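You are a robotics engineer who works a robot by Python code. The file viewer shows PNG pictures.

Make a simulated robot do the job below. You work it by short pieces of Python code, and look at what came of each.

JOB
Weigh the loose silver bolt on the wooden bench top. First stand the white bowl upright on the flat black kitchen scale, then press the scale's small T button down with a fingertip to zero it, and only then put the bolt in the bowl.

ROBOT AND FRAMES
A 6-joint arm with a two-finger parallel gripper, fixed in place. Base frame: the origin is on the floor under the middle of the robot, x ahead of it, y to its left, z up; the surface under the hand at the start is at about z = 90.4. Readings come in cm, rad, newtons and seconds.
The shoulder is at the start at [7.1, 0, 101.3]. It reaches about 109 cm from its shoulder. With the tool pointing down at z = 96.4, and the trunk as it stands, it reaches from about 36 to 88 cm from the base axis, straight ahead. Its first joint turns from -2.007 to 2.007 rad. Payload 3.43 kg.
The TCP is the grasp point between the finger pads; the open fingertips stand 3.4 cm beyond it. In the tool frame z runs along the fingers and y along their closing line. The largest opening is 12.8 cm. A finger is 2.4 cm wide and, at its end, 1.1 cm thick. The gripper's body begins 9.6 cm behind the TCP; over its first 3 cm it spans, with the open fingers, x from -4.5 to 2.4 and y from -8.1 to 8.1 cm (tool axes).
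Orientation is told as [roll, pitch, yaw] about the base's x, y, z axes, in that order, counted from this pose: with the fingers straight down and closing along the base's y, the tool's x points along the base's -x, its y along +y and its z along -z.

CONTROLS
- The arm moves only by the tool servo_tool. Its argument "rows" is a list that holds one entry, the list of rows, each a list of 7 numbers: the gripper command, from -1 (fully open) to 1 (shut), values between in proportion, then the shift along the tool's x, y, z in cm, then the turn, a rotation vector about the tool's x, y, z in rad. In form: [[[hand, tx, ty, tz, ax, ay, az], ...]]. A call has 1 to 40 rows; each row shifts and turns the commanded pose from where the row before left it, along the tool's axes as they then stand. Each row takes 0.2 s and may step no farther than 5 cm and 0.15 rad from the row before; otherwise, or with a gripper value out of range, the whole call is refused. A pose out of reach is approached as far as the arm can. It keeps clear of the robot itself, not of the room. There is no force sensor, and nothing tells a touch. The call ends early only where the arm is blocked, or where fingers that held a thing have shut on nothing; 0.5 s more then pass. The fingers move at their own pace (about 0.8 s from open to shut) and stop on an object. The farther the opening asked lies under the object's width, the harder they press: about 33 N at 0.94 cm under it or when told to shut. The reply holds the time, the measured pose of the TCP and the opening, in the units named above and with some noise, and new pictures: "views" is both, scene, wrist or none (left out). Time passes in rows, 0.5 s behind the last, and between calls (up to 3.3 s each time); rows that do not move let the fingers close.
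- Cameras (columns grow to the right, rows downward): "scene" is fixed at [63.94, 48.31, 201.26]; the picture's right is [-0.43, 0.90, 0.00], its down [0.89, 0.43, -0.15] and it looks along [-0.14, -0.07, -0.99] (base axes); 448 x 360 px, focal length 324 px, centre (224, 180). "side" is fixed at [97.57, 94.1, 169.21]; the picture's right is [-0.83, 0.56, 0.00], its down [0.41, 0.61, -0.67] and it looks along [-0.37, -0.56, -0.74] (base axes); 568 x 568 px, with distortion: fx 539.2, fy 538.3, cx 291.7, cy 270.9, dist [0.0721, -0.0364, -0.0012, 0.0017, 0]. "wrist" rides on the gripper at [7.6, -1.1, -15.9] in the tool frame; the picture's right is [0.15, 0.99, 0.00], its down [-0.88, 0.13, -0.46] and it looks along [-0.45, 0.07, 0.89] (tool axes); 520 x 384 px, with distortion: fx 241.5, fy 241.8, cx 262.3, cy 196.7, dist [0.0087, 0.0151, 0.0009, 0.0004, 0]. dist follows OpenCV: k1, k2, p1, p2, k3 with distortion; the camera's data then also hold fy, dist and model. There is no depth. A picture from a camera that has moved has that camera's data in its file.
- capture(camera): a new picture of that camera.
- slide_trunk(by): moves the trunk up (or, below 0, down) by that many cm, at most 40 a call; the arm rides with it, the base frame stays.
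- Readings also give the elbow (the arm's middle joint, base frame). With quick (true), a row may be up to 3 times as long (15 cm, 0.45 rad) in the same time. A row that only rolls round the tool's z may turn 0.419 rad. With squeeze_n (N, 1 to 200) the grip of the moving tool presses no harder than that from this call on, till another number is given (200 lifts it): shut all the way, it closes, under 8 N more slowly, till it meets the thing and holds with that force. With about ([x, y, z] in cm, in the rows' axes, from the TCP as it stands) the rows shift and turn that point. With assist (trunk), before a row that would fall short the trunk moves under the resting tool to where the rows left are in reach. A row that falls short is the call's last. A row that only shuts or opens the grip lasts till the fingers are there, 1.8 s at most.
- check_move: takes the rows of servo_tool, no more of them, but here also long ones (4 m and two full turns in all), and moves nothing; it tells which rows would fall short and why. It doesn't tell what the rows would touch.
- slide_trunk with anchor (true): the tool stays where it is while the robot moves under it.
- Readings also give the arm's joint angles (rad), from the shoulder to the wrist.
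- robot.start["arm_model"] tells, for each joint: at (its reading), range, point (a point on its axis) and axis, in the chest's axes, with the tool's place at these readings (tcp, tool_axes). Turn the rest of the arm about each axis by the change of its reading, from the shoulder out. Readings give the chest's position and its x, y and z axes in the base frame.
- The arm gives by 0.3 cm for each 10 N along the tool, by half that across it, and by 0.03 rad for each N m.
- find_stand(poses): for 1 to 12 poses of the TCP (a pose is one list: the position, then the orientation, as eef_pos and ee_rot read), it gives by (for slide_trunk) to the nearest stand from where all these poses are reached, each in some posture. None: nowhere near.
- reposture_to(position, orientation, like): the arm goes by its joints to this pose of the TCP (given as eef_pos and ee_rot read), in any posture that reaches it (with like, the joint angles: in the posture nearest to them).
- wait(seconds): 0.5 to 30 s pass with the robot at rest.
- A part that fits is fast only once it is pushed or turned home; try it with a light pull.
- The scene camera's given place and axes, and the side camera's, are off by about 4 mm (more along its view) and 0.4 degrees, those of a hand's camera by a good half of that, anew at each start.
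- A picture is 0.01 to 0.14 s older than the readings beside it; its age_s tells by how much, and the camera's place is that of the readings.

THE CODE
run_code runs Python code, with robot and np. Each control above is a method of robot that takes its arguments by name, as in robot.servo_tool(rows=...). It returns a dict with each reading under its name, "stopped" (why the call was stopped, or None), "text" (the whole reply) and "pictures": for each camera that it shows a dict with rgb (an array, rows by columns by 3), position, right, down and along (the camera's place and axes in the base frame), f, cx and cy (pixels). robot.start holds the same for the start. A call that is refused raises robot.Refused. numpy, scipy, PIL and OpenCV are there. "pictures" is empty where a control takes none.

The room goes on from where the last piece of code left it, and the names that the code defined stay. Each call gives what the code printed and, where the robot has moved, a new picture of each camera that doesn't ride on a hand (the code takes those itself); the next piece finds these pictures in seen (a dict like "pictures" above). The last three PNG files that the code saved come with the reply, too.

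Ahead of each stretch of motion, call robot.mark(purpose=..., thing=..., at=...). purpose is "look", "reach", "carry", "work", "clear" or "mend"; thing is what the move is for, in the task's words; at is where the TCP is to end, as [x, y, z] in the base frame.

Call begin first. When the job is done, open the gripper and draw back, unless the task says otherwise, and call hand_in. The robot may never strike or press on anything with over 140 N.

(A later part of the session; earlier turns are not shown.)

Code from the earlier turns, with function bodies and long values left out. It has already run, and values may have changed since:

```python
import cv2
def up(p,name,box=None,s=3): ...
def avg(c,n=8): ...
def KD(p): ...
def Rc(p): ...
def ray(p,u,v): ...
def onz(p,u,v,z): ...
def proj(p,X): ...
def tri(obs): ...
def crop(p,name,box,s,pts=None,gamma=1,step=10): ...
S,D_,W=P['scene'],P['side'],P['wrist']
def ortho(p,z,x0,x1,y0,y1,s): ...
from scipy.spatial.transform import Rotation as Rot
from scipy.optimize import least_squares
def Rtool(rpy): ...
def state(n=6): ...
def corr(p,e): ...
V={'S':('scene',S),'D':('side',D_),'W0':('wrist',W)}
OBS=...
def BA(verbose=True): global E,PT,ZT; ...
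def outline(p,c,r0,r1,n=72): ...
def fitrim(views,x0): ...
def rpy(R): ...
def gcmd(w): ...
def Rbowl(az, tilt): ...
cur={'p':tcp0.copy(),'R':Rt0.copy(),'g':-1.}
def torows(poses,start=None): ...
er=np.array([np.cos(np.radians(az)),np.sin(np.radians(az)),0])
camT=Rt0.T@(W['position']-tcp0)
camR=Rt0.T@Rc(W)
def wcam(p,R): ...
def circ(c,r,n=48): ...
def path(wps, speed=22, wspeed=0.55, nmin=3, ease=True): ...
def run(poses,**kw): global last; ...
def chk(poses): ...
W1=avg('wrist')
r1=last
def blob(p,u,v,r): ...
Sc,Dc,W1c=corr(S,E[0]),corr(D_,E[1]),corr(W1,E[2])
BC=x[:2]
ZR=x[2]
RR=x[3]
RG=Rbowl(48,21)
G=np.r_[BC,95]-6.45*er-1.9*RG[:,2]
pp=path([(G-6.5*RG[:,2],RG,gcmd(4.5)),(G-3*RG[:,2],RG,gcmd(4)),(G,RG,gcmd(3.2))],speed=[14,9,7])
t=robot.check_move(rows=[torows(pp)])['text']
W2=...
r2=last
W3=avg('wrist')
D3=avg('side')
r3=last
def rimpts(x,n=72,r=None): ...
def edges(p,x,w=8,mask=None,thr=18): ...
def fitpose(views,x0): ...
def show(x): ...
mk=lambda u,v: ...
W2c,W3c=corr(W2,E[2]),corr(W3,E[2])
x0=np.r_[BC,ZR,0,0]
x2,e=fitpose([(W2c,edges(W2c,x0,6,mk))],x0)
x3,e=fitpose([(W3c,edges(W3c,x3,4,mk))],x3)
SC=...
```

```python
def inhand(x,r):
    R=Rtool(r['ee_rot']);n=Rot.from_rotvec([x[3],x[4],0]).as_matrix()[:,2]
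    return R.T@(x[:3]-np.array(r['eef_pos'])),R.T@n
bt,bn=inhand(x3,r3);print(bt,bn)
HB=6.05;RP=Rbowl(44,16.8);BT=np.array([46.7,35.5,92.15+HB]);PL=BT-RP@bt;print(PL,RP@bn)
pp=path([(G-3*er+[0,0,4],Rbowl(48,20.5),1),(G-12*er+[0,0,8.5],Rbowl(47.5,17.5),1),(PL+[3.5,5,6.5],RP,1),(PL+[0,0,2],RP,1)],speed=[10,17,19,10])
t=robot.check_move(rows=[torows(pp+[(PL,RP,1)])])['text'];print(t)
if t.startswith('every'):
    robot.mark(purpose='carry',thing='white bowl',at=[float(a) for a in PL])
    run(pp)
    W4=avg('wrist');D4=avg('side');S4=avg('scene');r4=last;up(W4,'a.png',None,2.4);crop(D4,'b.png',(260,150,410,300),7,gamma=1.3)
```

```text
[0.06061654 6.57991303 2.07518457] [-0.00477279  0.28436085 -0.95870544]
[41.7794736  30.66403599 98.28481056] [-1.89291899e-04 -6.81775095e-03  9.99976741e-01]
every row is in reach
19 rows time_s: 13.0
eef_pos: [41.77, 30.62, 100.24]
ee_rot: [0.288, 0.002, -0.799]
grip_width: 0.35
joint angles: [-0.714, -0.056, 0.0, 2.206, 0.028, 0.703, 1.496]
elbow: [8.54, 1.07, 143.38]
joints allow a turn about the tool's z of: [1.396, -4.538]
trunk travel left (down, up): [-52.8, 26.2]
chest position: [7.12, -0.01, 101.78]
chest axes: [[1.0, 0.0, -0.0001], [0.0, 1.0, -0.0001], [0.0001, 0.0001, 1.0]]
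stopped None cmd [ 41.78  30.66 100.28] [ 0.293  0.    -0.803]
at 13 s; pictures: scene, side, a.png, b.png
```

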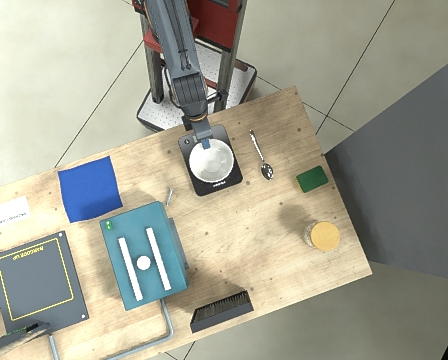

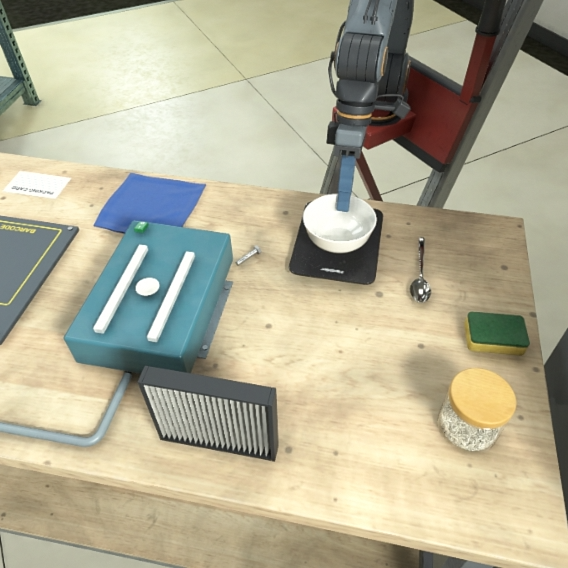

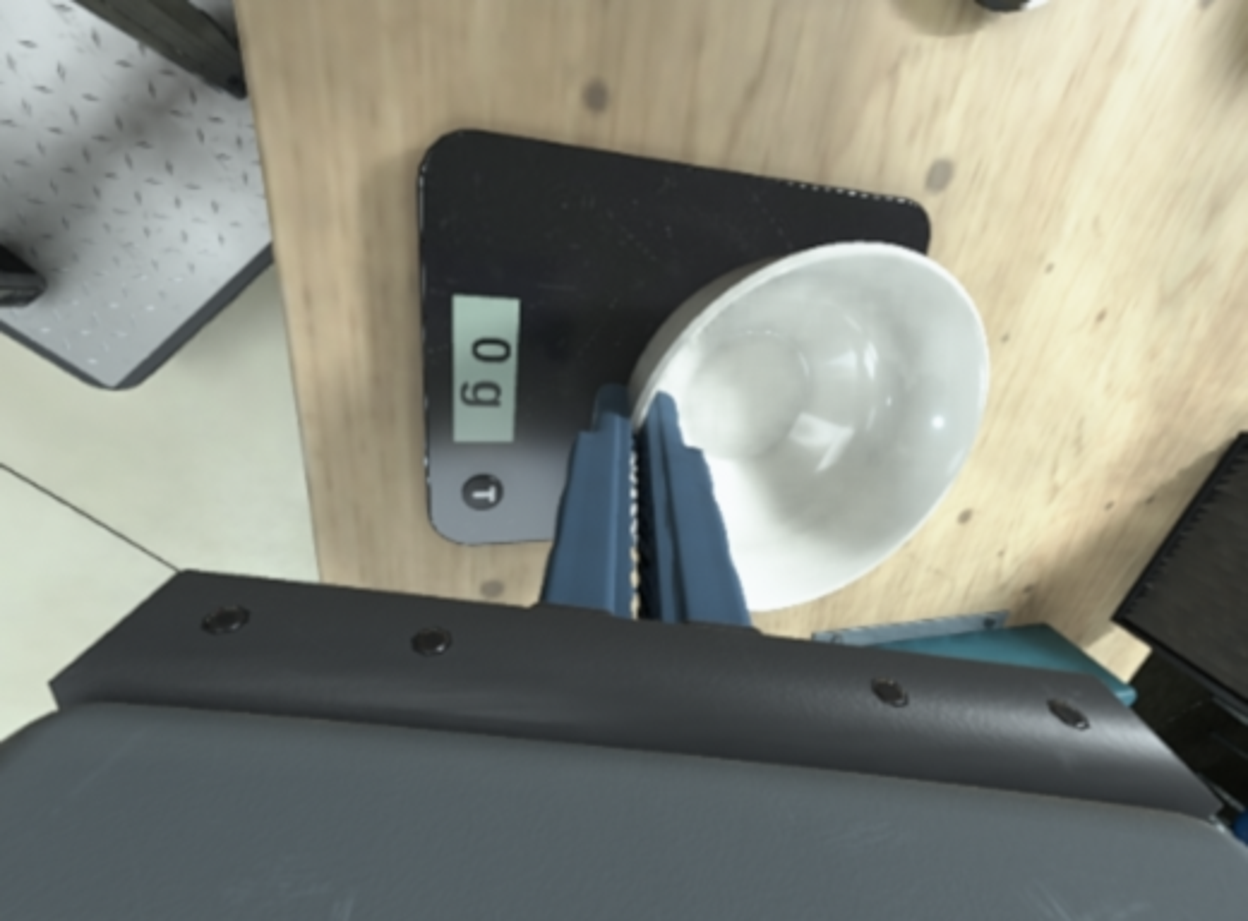

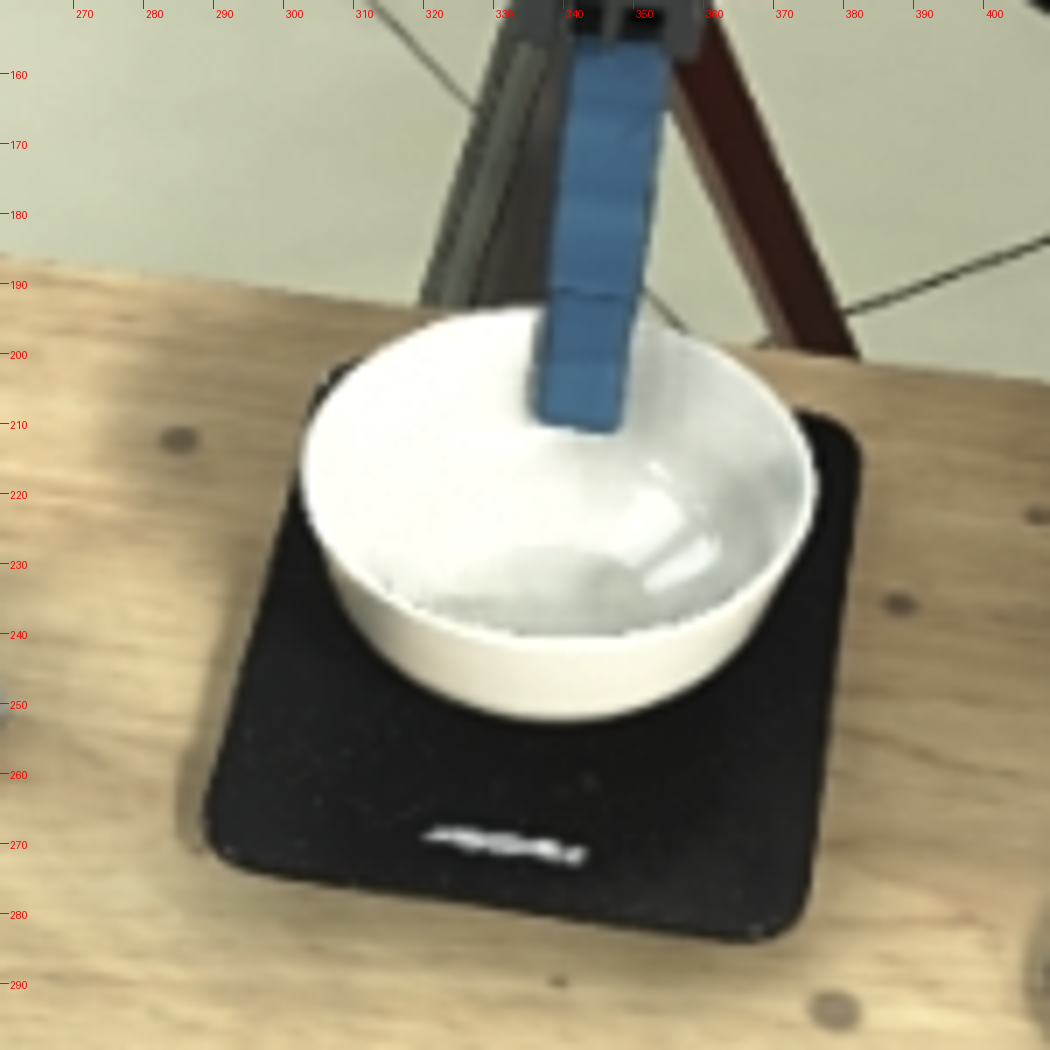

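```python
crop(W4,'a.png',(165,110,245,255),8)
V['W4']=('wrist',W4)
for n,(u,v,r) in dict(k1=(204.5,245,6),k2=(390.5,72.5,9),k3=(247.5,39.5,8),k4=(401.5,214.5,4),k10=(458.3,131.5,3.5),k11=(436.8,111.2,3)).items():
    OBS[n][1]['W4']=blob(W4,u,v,r)
def quad(p,box):
    a=np.asarray(p['rgb'],np.float32)[box[1]:box[3],box[0]:box[2],1];a=cv2.resize(a,None,fx=8,fy=8,interpolation=cv2.INTER_CUBIC)
    return a
for n,s,d,w in [('d1',(192.2,135.5),(329.6,205.3),(188.2,183.3)),('d2',(209,130),(358.1,208.7),(187.8,122.3)),('d3',(211.3,136.5),(357,216.8),(216,123.8)),('d4',(194.5,142.7),(328,213.3),(213.6,183.6))]:
    OBS[n]=('f',{'S':s,'D':d,'W4':w})
OBS['button'][1]['W4']=(200.7,204.8)
BA()
W4c=corr(W4,E[2]);Sc,Dc=corr(S,E[0]),corr(D_,E[1])
x4=np.r_[BT+[0,0,2],0,0]
for w in (8,4): x4,e=fitpose([(W4c,edges(W4c,x4,w,mk))],x4)
show(x4)
W2c=corr(W2,E[2]);x2,e=fitpose([(W2c,edges(W2c,x2,4,mk))],x2);show(x2)
```

```text
res k1 W4 [-0.1 -6.2]
res k12 D [-0.1  0.9]
kn D [0.5 0.8]
kn D [0.4 0.4]
kn D [0.3 0.2]
kn S [-0.4 -0.7]
kn W0 [ 0.9 -0.2]
[[ 5.080e-02  1.318e-01  4.637e-01 -7.800e-03 -1.900e-03  3.100e-03]
 [ 1.124e-01  6.020e-02 -3.862e-01 -1.000e-04  3.000e-03  3.600e-03]
 [-7.000e-02 -1.840e-01  3.340e-02 -5.800e-03  6.000e-04 -1.100e-03]] 90.32041594610806 49.25913207253866
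k1 [48.67 19.38 90.33]
k2 [46.84 48.97 90.32]
k3 [34.88 37.84 90.32]
k4 [68.38 43.54 90.32]
k5 [48.54 62.05 90.32]
k6 [78.21 64.84 90.32]
k7 [ 79.04 -11.    90.32]
k8 [82.98 -6.44 90.32]
k9 [80.39 45.45 90.32]
c1 [58.66  1.35 90.74]
c2 [ 71.37 -12.24  90.7 ]
c3 [84.99  0.49 90.69]
scr [89.5  -0.14 91.77]
yel [91.16 -0.88 91.54]
disc [84.26 30.36 99.07]
button [43.13 23.98 92.27]
logo [51.73 40.38 92.32]
head [60.29 26.52 91.3 ]
tip [65.53 27.3  90.91]
f1 [ 80.95  65.08 107.26]
f2 [ 93.59  52.44 107.26]
f3 [ 91.84  50.79 107.51]
box1 [65.46 25.47 97.66]
box2 [79.22 11.54 97.68]
k10 [60.93 55.24 90.32]
k11 [55.52 52.99 90.32]
k12 [52.4  43.94 90.32]
d1 [40.5  24.83 92.13]
d2 [36.21 29.14 92.22]
d3 [37.95 30.93 92.11]
d4 [42.34 26.6  92.06]
[46.81 35.48 99.74] normal radial/tang deg -0.2 0.1
[72.05 72.2  96.29] normal radial/tang deg 0.0 0.1
at 13 s; pictures: a.png
```

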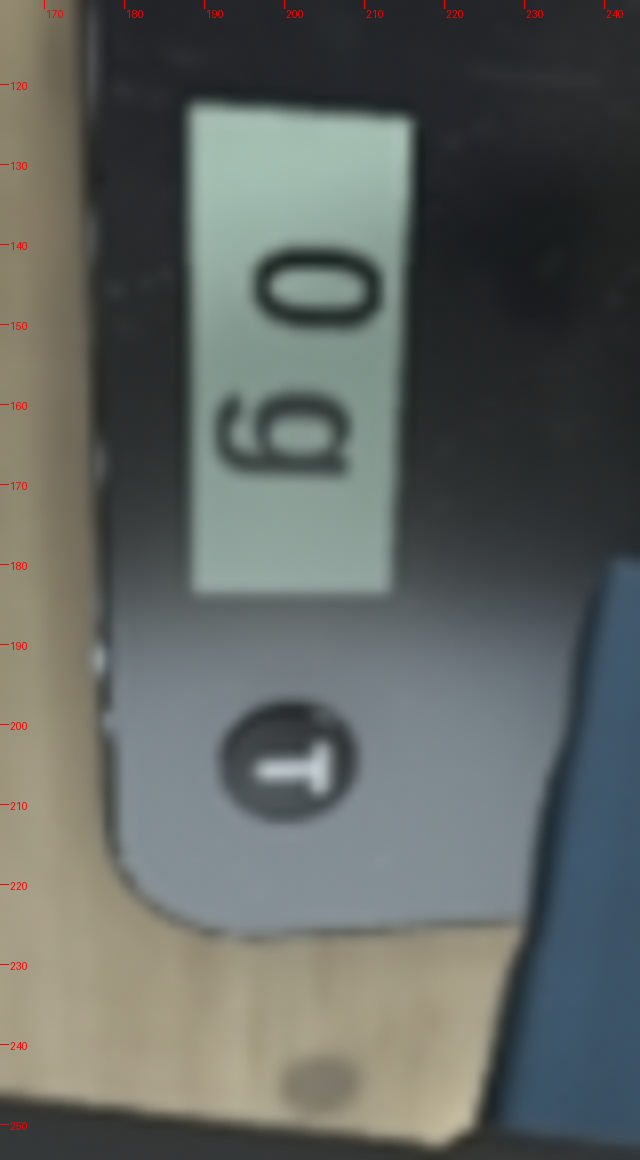

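```python
OBS['k1'][1]['W4']=(204.5,245)
import io,contextlib
def BAq(keys):
    f=io.StringIO()
    with contextlib.redirect_stdout(f): BA()
    print('\n'.join(l for l in f.getvalue().split('\n') if l.startswith(('res','kn','[',' ['))))
    for k in keys: print(k,PT[k].round(2))
BAq(['button','logo','d1','d2','d3','d4','head','tip','box1'])
for w,r in [(W,robot.start),(W1,r1),(W2,r2),(W3,r3),(W4,r4)]:
    R=Rc(w)@camR.T;print((w['position']-R@camT).round(2),rpy(R).round(3),r['eef_pos'],r['ee_rot'],(R.T@(w['position']-np.array(r['eef_pos']))).round(2))
for w,x in [(W2,x2),(W3,x3),(W4,x4)]:
    wc=corr(w,E[2]);x,e=fitpose([(wc,edges(wc,x,4,mk))],x);show(x);print((Rc(wc).T@(x[:3]-wc['position'])).round(2))
```

```text
res k12 D [-0.1  0.8]
kn D [0.6 0.7]
kn D [0.5 0.4]
kn D [0.3 0.2]
kn S [-0.5 -0.7]
kn W0 [ 0.6 -0.4]
[[ 3.800e-02  1.284e-01  4.723e-01 -8.000e-03 -1.800e-03  3.200e-03]
 [ 9.310e-02  5.380e-02 -3.929e-01 -3.000e-04  3.100e-03  3.700e-03]
 [-3.950e-02 -1.659e-01  2.790e-02 -5.900e-03  3.000e-04 -1.000e-03]] 90.32045517242936 20.743513506944172
button [43.16 23.98 92.27]
logo [51.75 40.37 92.32]
d1 [40.53 24.83 92.13]
d2 [36.24 29.15 92.22]
d3 [37.98 30.94 92.11]
d4 [42.37 26.6  92.07]
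head [60.31 26.54 91.31]
tip [65.55 27.31 90.92]
box1 [65.48 25.48 97.67]
[ 65.49   0.88 119.5 ] [ 0.002 -0.001 -0.   ] [65.49, 0.88, 119.5] [0.002, -0.001, 0.0] [  7.6   -1.08 -16.08]
[ 63.18  55.5  106.98] [ 0.384 -0.002 -0.73 ] [63.09, 55.46, 106.97] [0.382, -0.002, -0.729] [  7.56  -0.99 -16.05]
[67.34 66.96 96.6 ] [ 0.364 -0.003 -0.731] [67.39, 66.83, 96.54] [0.361, -0.004, -0.733] [  7.73  -1.   -16.11]
[67.28 66.88 96.73] [ 0.36  -0.006 -0.73 ] [67.36, 66.81, 96.51] [0.357, -0.004, -0.731] [  7.71  -1.   -16.29]
[ 41.82  30.71 100.24] [ 0.29   0.001 -0.8  ] [41.77, 30.62, 100.24] [0.288, 0.002, -0.799] [  7.63  -0.99 -16.05]
[72.03 72.16 96.37] normal radial/tang deg 0.1 -0.0
[ 6.42 -0.78 20.62]
[71.9  71.94 96.82] normal radial/tang deg -4.0 0.0
[ 6.39 -0.56 20.3 ]
[46.82 35.47 99.78] normal radial/tang deg -0.1 0.1
[ 6.43 -0.6  20.38]
at 13 s; pictures: none, as the robot has not moved
```

```python
PL2=cur['p']+[0,0,-1.75]
robot.mark(purpose='carry',thing='white bowl',at=[float(a) for a in PL2])
p0=cur['p'].copy()
run([(p0+[0,0,-d],RP,1) for d in (.5,1.1,1.5,1.75)])
W5=avg('wrist');r5=last;up(W5,'a.png',None,2.4)
```

```text
4 rows time_s: 14.1
eef_pos: [41.86, 30.6, 98.6]
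ee_rot: [0.293, 0.0, -0.798]
grip_width: 0.35
joint angles: [-0.714, -0.037, 0.0, 2.232, 0.024, 0.651, 1.496]
elbow: [9.21, 1.5, 143.26]
joints allow a turn about the tool's z of: [1.396, -4.538]
trunk travel left (down, up): [-52.8, 26.2]
chest position: [7.11, -0.02, 101.78]
chest axes: [[1.0, 0.0, 0.0], [0.0, 1.0, 0.0], [0.0, 0.0, 1.0]]
stopped None cmd [41.78 30.66 98.53] [ 0.293  0.    -0.803]
at 14 s; pictures: scene, side, a.png
```

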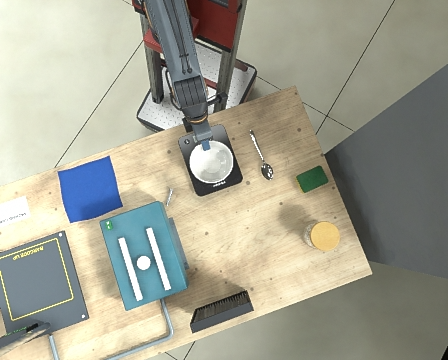

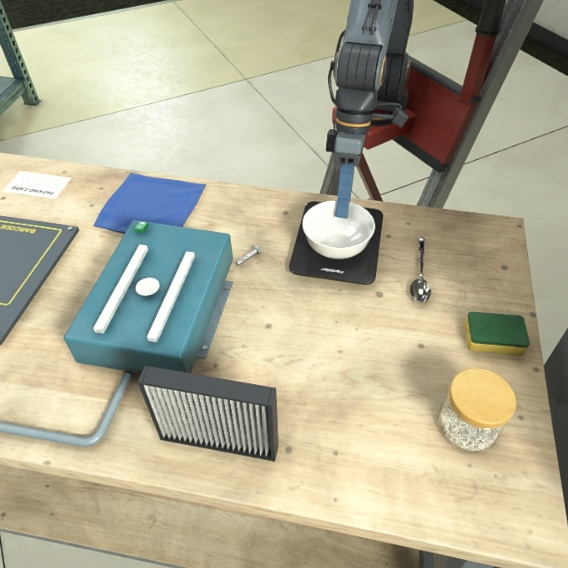

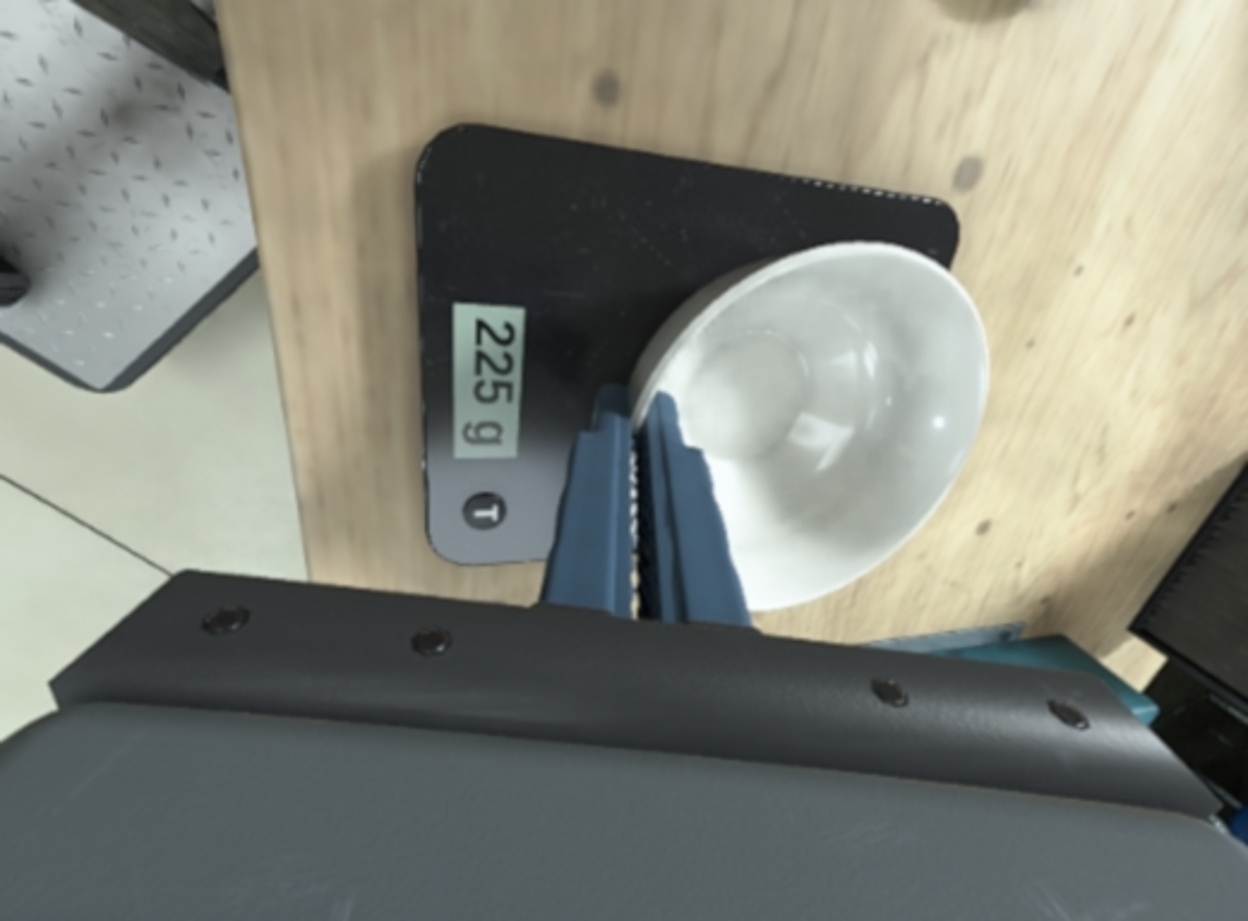

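```python
BTN=PT['button'].copy();RB=Rbowl(60,0)
p0=cur['p'].copy();out=p0-5.2*RP[:,2]
p1=[(p0,RP,gcmd(3))]+[(p0-d*RP[:,2],RP,gcmd(3)) for d in (.7,2.2,3.9,5.2)]
HOV=BTN+[0,0,3.4+1.3]
sv=dict(cur);cur.update(p=out,g=gcmd(3))
p2=path([(np.array([42.3,25.8,103]),Rbowl(54,6),gcmd(1.5)),(BTN+[0,0,7.3],RB,1),(HOV,RB,1)],speed=[12,12,8]);cur.update(sv)
t=robot.check_move(rows=[torows(p1+p2+[(BTN+[0,0,2.9],RB,1)])])['text'];print(t)
if t.startswith('every'):
    robot.mark(purpose='clear',thing='white bowl',at=[float(a) for a in out])
    run(p1)
    robot.mark(purpose='reach',thing="scale's small T button",at=[float(a) for a in BTN+[0,0,3.4]])
    run(p2)
    W6=avg('wrist');D6=avg('side');r6=last;up(W6,'a.png',None,2.4);crop(D6,'b.png',(260,150,410,300),7,gamma=1.3)
```

```text
every row is in reach
5 rows time_s: 16.7
eef_pos: [40.82, 29.47, 103.33]
ee_rot: [0.293, 0.0, -0.798]
grip_width: 3.07
joint angles: [-0.709, -0.129, 0.0, 2.201, 0.024, 0.775, 1.494]
elbow: [6.44, -0.87, 143.46]
joints allow a turn about the tool's z of: [1.396, -4.363]
trunk travel left (down, up): [-52.8, 26.2]
chest position: [7.12, -0.02, 101.78]
chest axes: [[1.0, 0.0, 0.0], [0.0, 1.0, 0.0], [0.0, 0.0, 1.0]]
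stopped None cmd [ 40.7   29.62 103.51] [ 0.293  0.    -0.803]
8 rows time_s: 18.7
eef_pos: [43.21, 23.84, 96.83]
ee_rot: [-0.004, -0.002, -0.527]
grip_width: 0.0
joint angles: [-0.586, 0.068, 0.0, 2.133, -0.003, 0.944, 1.114]
elbow: [12.92, 3.73, 142.91]
joints allow a turn about the tool's z of: [1.92, -4.014]
trunk travel left (down, up): [-52.8, 26.2]
chest position: [7.12, -0.01, 101.78]
chest axes: [[1.0, 0.0, 0.0], [0.0, 1.0, -0.0001], [0.0, 0.0001, 1.0]]
stopped None cmd [43.16 23.98 96.97] [ 0.     0.    -0.524]
at 19 s; pictures: scene, side, a.png, b.png
```

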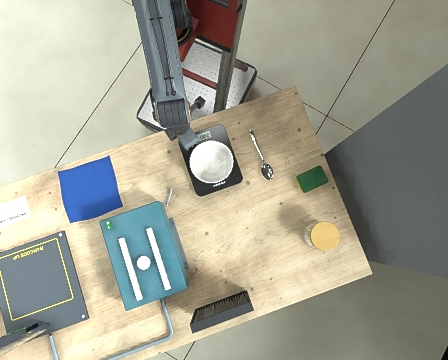

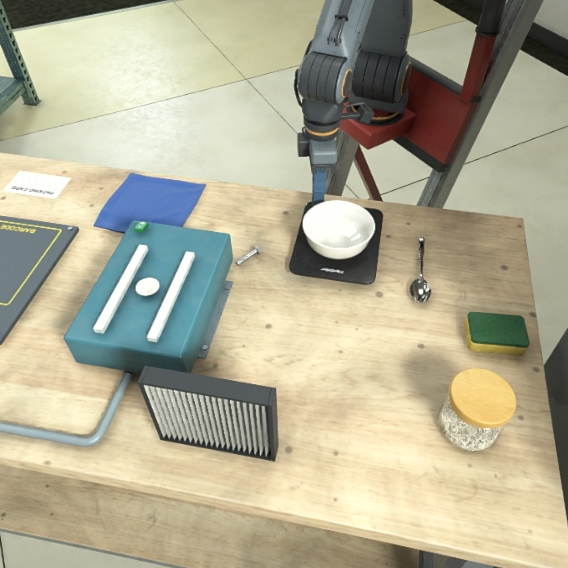

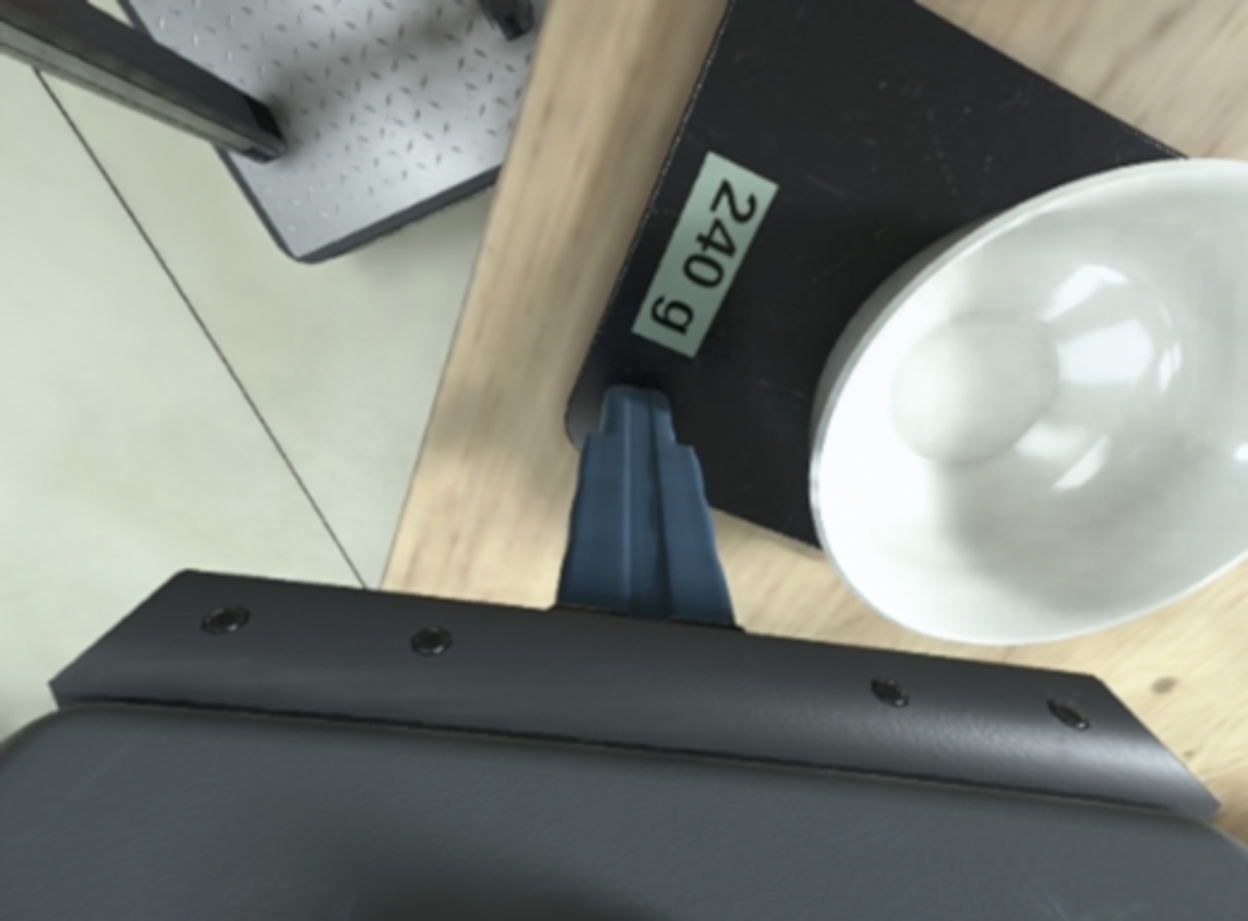

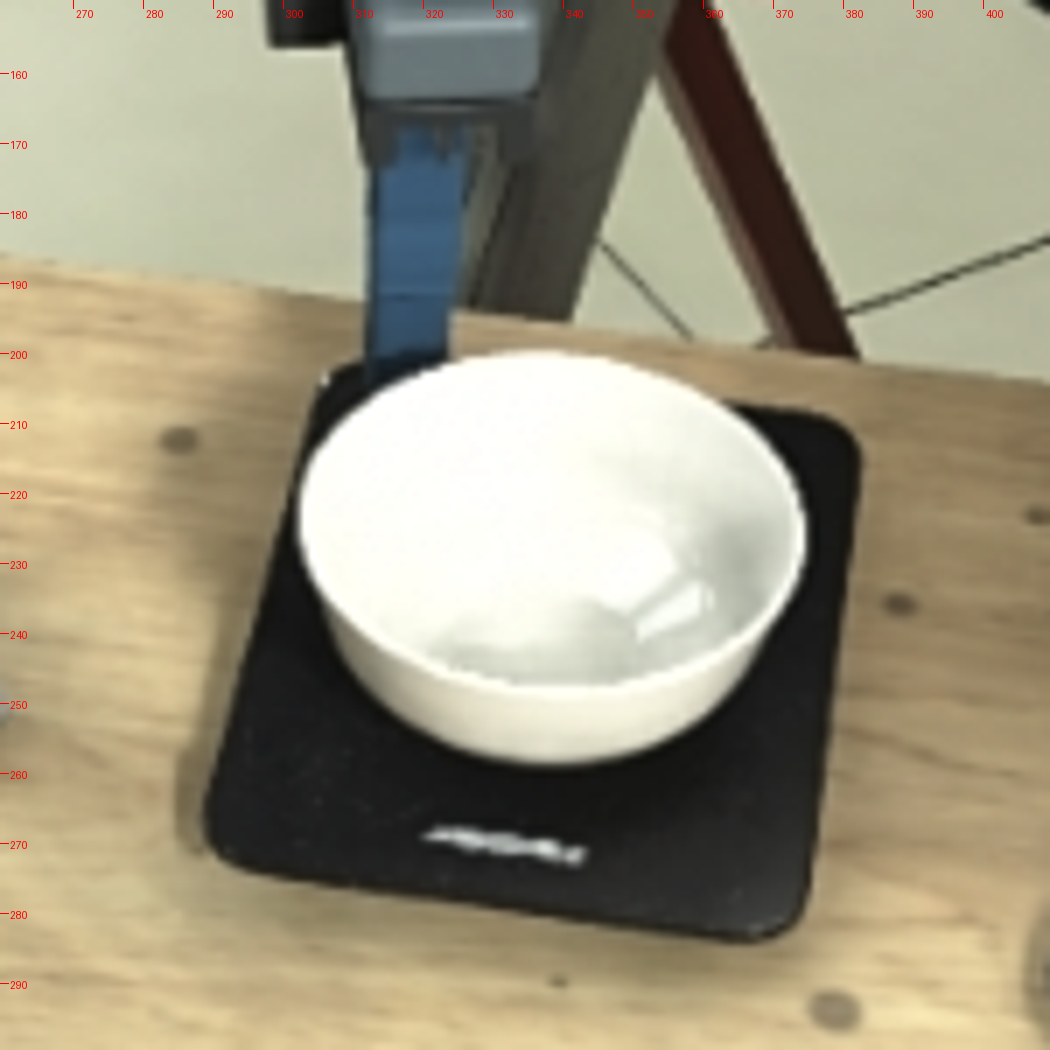

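```python
W6c=corr(W6,E[2]);ds=[]
for n,(u,v) in dict(d1=(631.5,331),d2=(708.5,151),d3=(779,186.5),d4=(693,357.5)).items():
    d=onz(W6c,u/2.4-.5,v/2.4-.5,92.13)-PT[n];ds.append(d[:2]);print(n,d.round(2))
if np.linalg.norm(np.mean(ds,0))<.35:
    PR=BTN+[0,0,3.4-.35];p0=cur['p'].copy()
    robot.mark(purpose='work',thing="scale's small T button",at=[float(a) for a in PR])
    run([(p0+(PR-p0)*k,RB,1) for k in (.35,.65,.85,1)])
    W7=avg('wrist');r7=last;up(W7,'a.png',None,2.4)
```

```text
d1 [ 0.18  0.09 -0.  ]
d2 [ 0.19  0.03 -0.09]
d3 [0.21 0.01 0.02]
d4 [0.06 0.04 0.06]
4 rows time_s: 19.8
eef_pos: [43.11, 24.17, 95.63]
ee_rot: [-0.002, -0.002, -0.527]
grip_width: 0.0
joint angles: [-0.59, 0.086, 0.0, 2.145, -0.002, 0.913, 1.117]
elbow: [13.59, 4.02, 142.88]
joints allow a turn about the tool's z of: [1.92, -4.014]
trunk travel left (down, up): [-52.8, 26.2]
chest position: [7.08, -0.02, 101.79]
chest axes: [[1.0, 0.0, 0.0003], [0.0, 1.0, 0.0], [-0.0003, 0.0, 1.0]]
stopped None cmd [43.16 23.98 95.32] [ 0.     0.    -0.524]
at 20 s; pictures: scene, side, a.png
```

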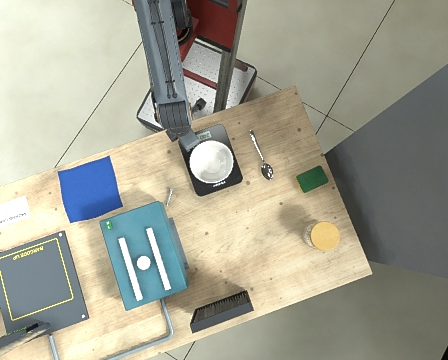

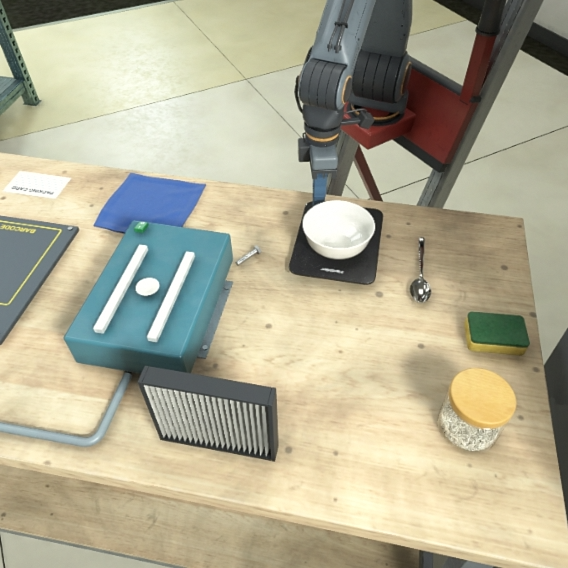

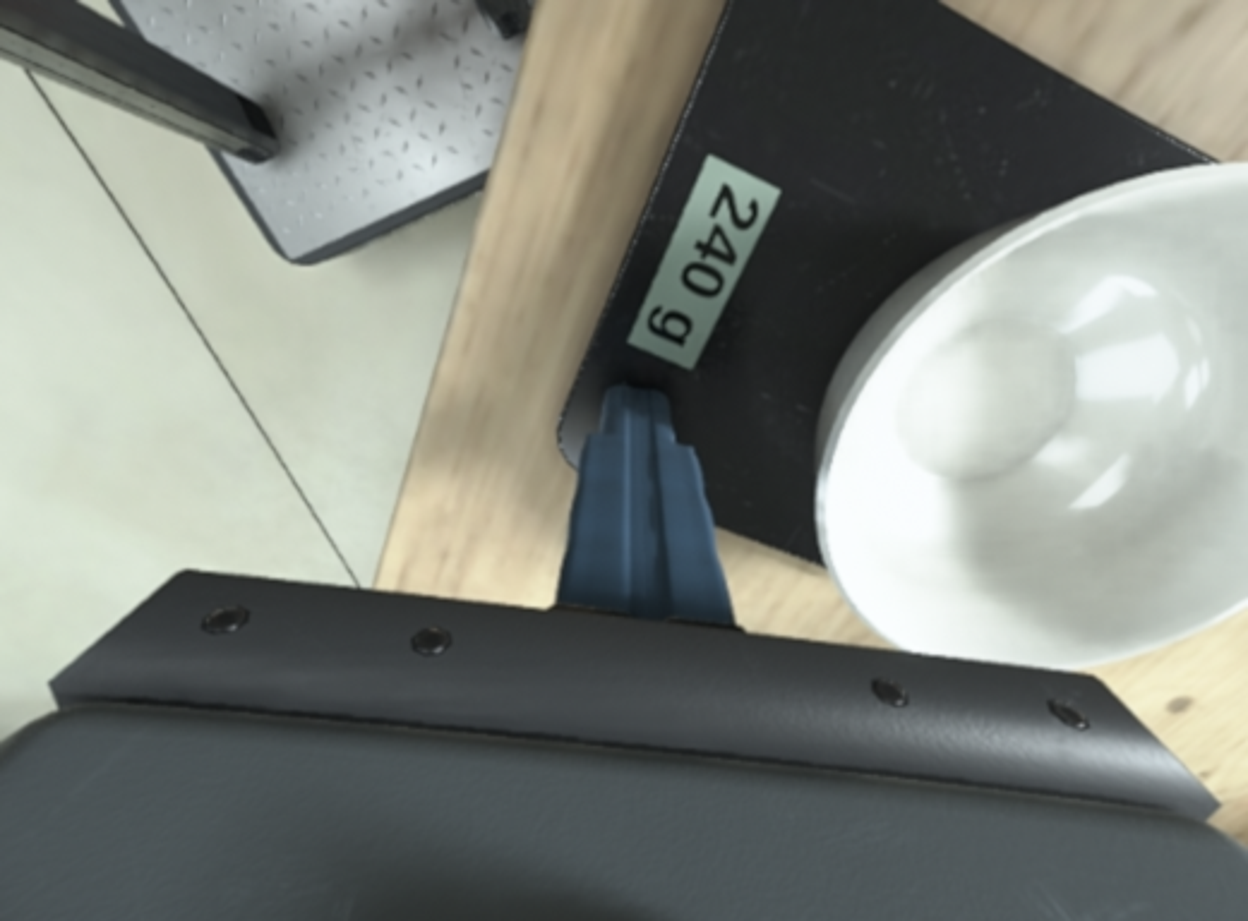

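```python
def dispquad(p,guess):
    a=np.asarray(p['rgb'],np.float32)[:,:,1];g=np.array(guess,float);c=g.mean(0);L=[]
    for i in range(4):
        A,B=g[i],g[(i+1)%4];t=(B-A)/np.linalg.norm(B-A);n=np.array([-t[1],t[0]]);n*=np.sign(n@(A-c));pts=[]
        for k in np.linspace(.12,.88,24):
            q=A+(B-A)*k;rr=np.arange(-4,4,.05);uv=q+rr[:,None]*n
            val=cv2.remap(a,uv[None,:,0].astype(np.float32),uv[None,:,1].astype(np.float32),cv2.INTER_CUBIC)[0];gg=val[20:]-val[:-20];pts.append(uv[np.argmin(gg)+10])
        vx,vy,x,y=cv2.fitLine(np.float32(pts),cv2.DIST_HUBER,0,.01,.01).ravel();L.append(np.cross([x,y,1],[x+vx,y+vy,1]))
    out=[np.cross(L[i-1],L[i]) for i in range(4)];return np.array([o[:2]/o[2] for o in out])
DP=np.array([PT[n] for n in ('d1','d2','d3','d4')]);DP[:,2]=92.13
for w in (W4,W5,W6,W7):
    wc=corr(w,E[2]);q=dispquad(w,dispquad(w,proj(wc,DP)));X=np.array([onz(wc,u,v,92.13) for u,v in q]);R=Rc(w)@camR.T
    diag=(np.linalg.norm(X[0]-X[2])+np.linalg.norm(X[1]-X[3]))/2;h=wc['position'][2]-92.13
    print((w['position']-R@camT).round(2),X.mean(0).round(2),round(diag,3),round(h,2),round(h/diag,4),w['age_s'])
p=robot.capture(camera='wrist')['pictures']['wrist'];crop(p,'a.png',(210,50,350,220),6,gamma=.7)
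```

```text
[ 41.82  30.71 100.24] [39.3  27.87 92.13] 6.555 23.1 3.5237 0.021
[41.84 30.74 98.48] [39.25 27.98 92.13] 6.547 21.29 3.2516 0.025
[43.35 23.89 96.73] [39.45 27.93 92.13] 6.551 20.57 3.14 0.042
[43.2  24.   95.72] [39.36 27.88 92.13] 6.603 19.56 2.9623 0.029
at 20 s; pictures: a.png
```

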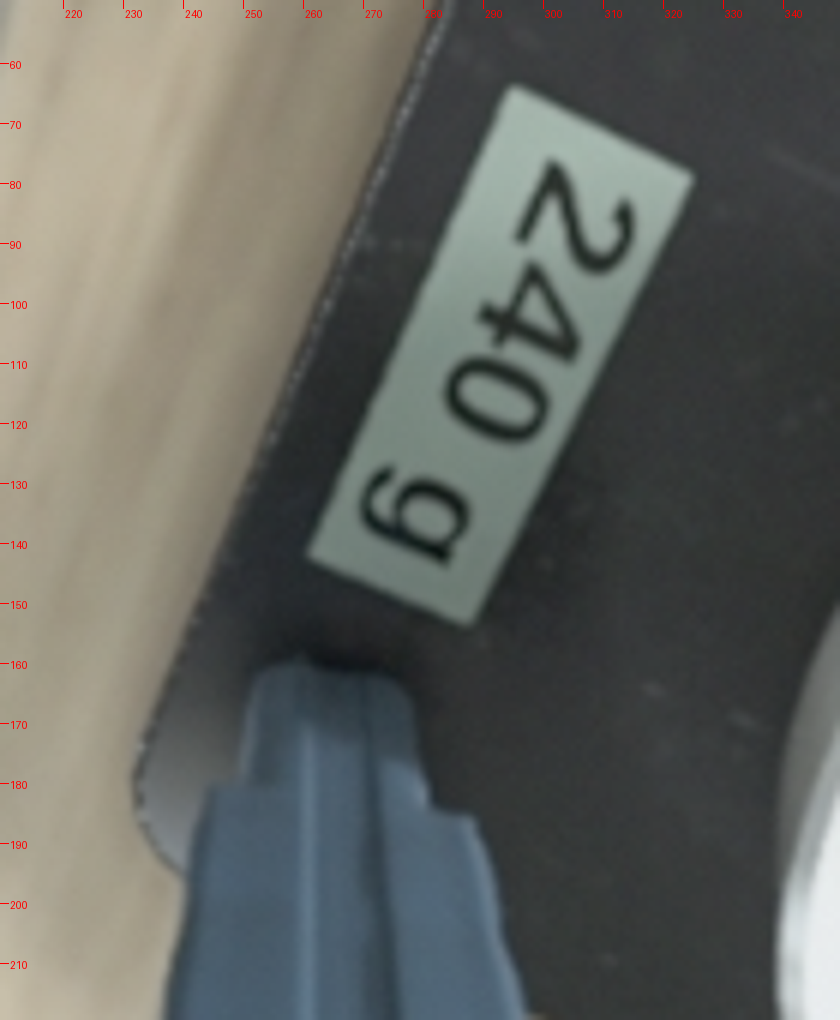

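```python
p0=cur['p'].copy();UPP=p0+[0,0,3]
robot.mark(purpose='clear',thing="scale's small T button",at=[float(a) for a in UPP])
run([(p0+[0,0,d],RB,1) for d in (.7,1.9,3)])
W8=avg('wrist');r8=last;up(W8,'a.png',None,2.4)
```

```text
3 rows time_s: 20.9
eef_pos: [43.19, 23.95, 98.31]
ee_rot: [-0.004, -0.002, -0.527]
grip_width: 0.0
joint angles: [-0.586, 0.054, 0.0, 2.112, -0.002, 0.977, 1.115]
elbow: [12.31, 3.42, 143.18]
joints allow a turn about the tool's z of: [1.92, -4.014]
trunk travel left (down, up): [-52.8, 26.2]
chest position: [7.12, -0.01, 101.78]
chest axes: [[1.0, -0.0001, 0.0], [0.0001, 1.0, -0.0001], [0.0, 0.0001, 1.0]]
stopped None cmd [43.16 23.98 98.32] [ 0.     0.    -0.524]
at 21 s; pictures: scene, side, a.png
```

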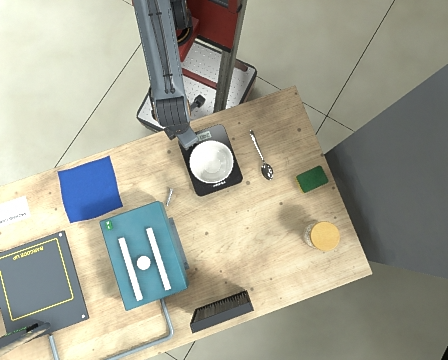

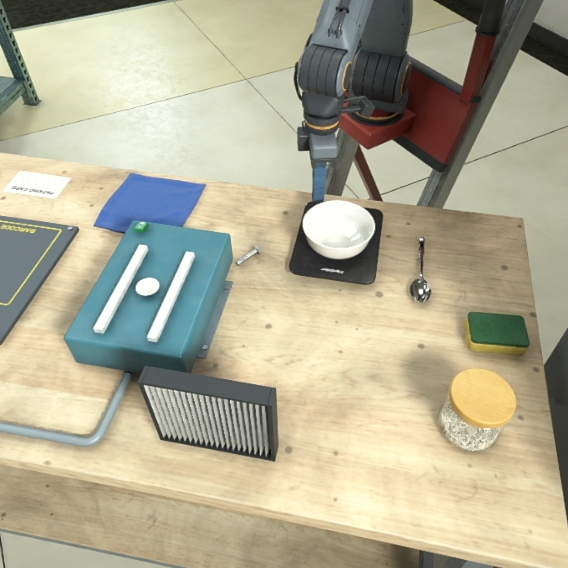

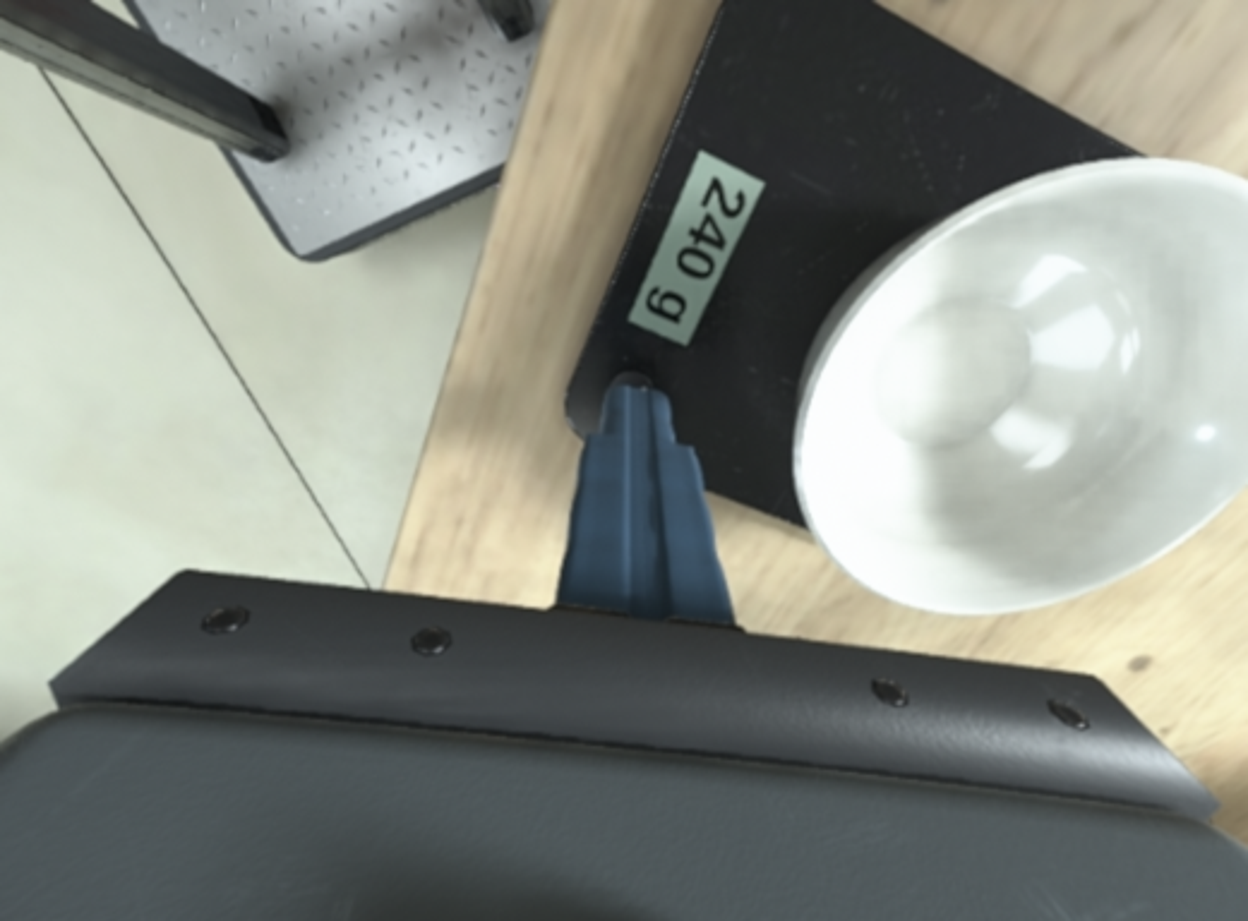

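```python
r=robot.wait(seconds=1.5);print(r['text'])
W9=avg('wrist');crop(W9,'a.png',(210,50,350,220),6,gamma=.7)
for w in (W6,W7,W8,W9):
    wc=corr(w,E[2]);q=dispquad(w,dispquad(w,proj(wc,DP)));X=np.array([onz(wc,u,v,92.13) for u,v in q]);R=Rc(w)@camR.T
    diag=(np.linalg.norm(X[0]-X[2])+np.linalg.norm(X[1]-X[3]))/2;h=wc['position'][2]-92.13
    print((w['position']-R@camT).round(2),X.mean(0).round(2),round(diag,3),round(h,2),round(h/diag*6.55,3))
crop(W5,'b.png',(180,190,225,240),20,gamma=.7)
crop(D_,'c.png',(305,197,332,218),30,gamma=.5)
```

```text
time_s: 22.4
eef_pos: [43.17, 23.95, 98.3]
ee_rot: [-0.004, -0.002, -0.527]
grip_width: 0.0
joint angles: [-0.586, 0.054, 0.0, 2.112, -0.002, 0.977, 1.115]
elbow: [12.31, 3.42, 143.18]
trunk travel left (down, up): [-52.8, 26.2]
chest position: [7.12, -0.01, 101.78]
chest axes: [[1.0, 0.0, 0.0], [0.0, 1.0, -0.0001], [0.0, 0.0001, 1.0]]
[43.35 23.89 96.73] [39.45 27.93 92.13] 6.551 20.57 20.567
[43.2  24.   95.72] [39.36 27.88 92.13] 6.603 19.56 19.403
[43.25 24.04 98.18] [39.26 27.97 92.13] 6.562 22.02 21.98
[43.24 24.05 98.17] [39.26 27.98 92.13] 6.567 22.01 21.953
at 22 s; pictures: scene, side, a.png, b.png, c.png
```

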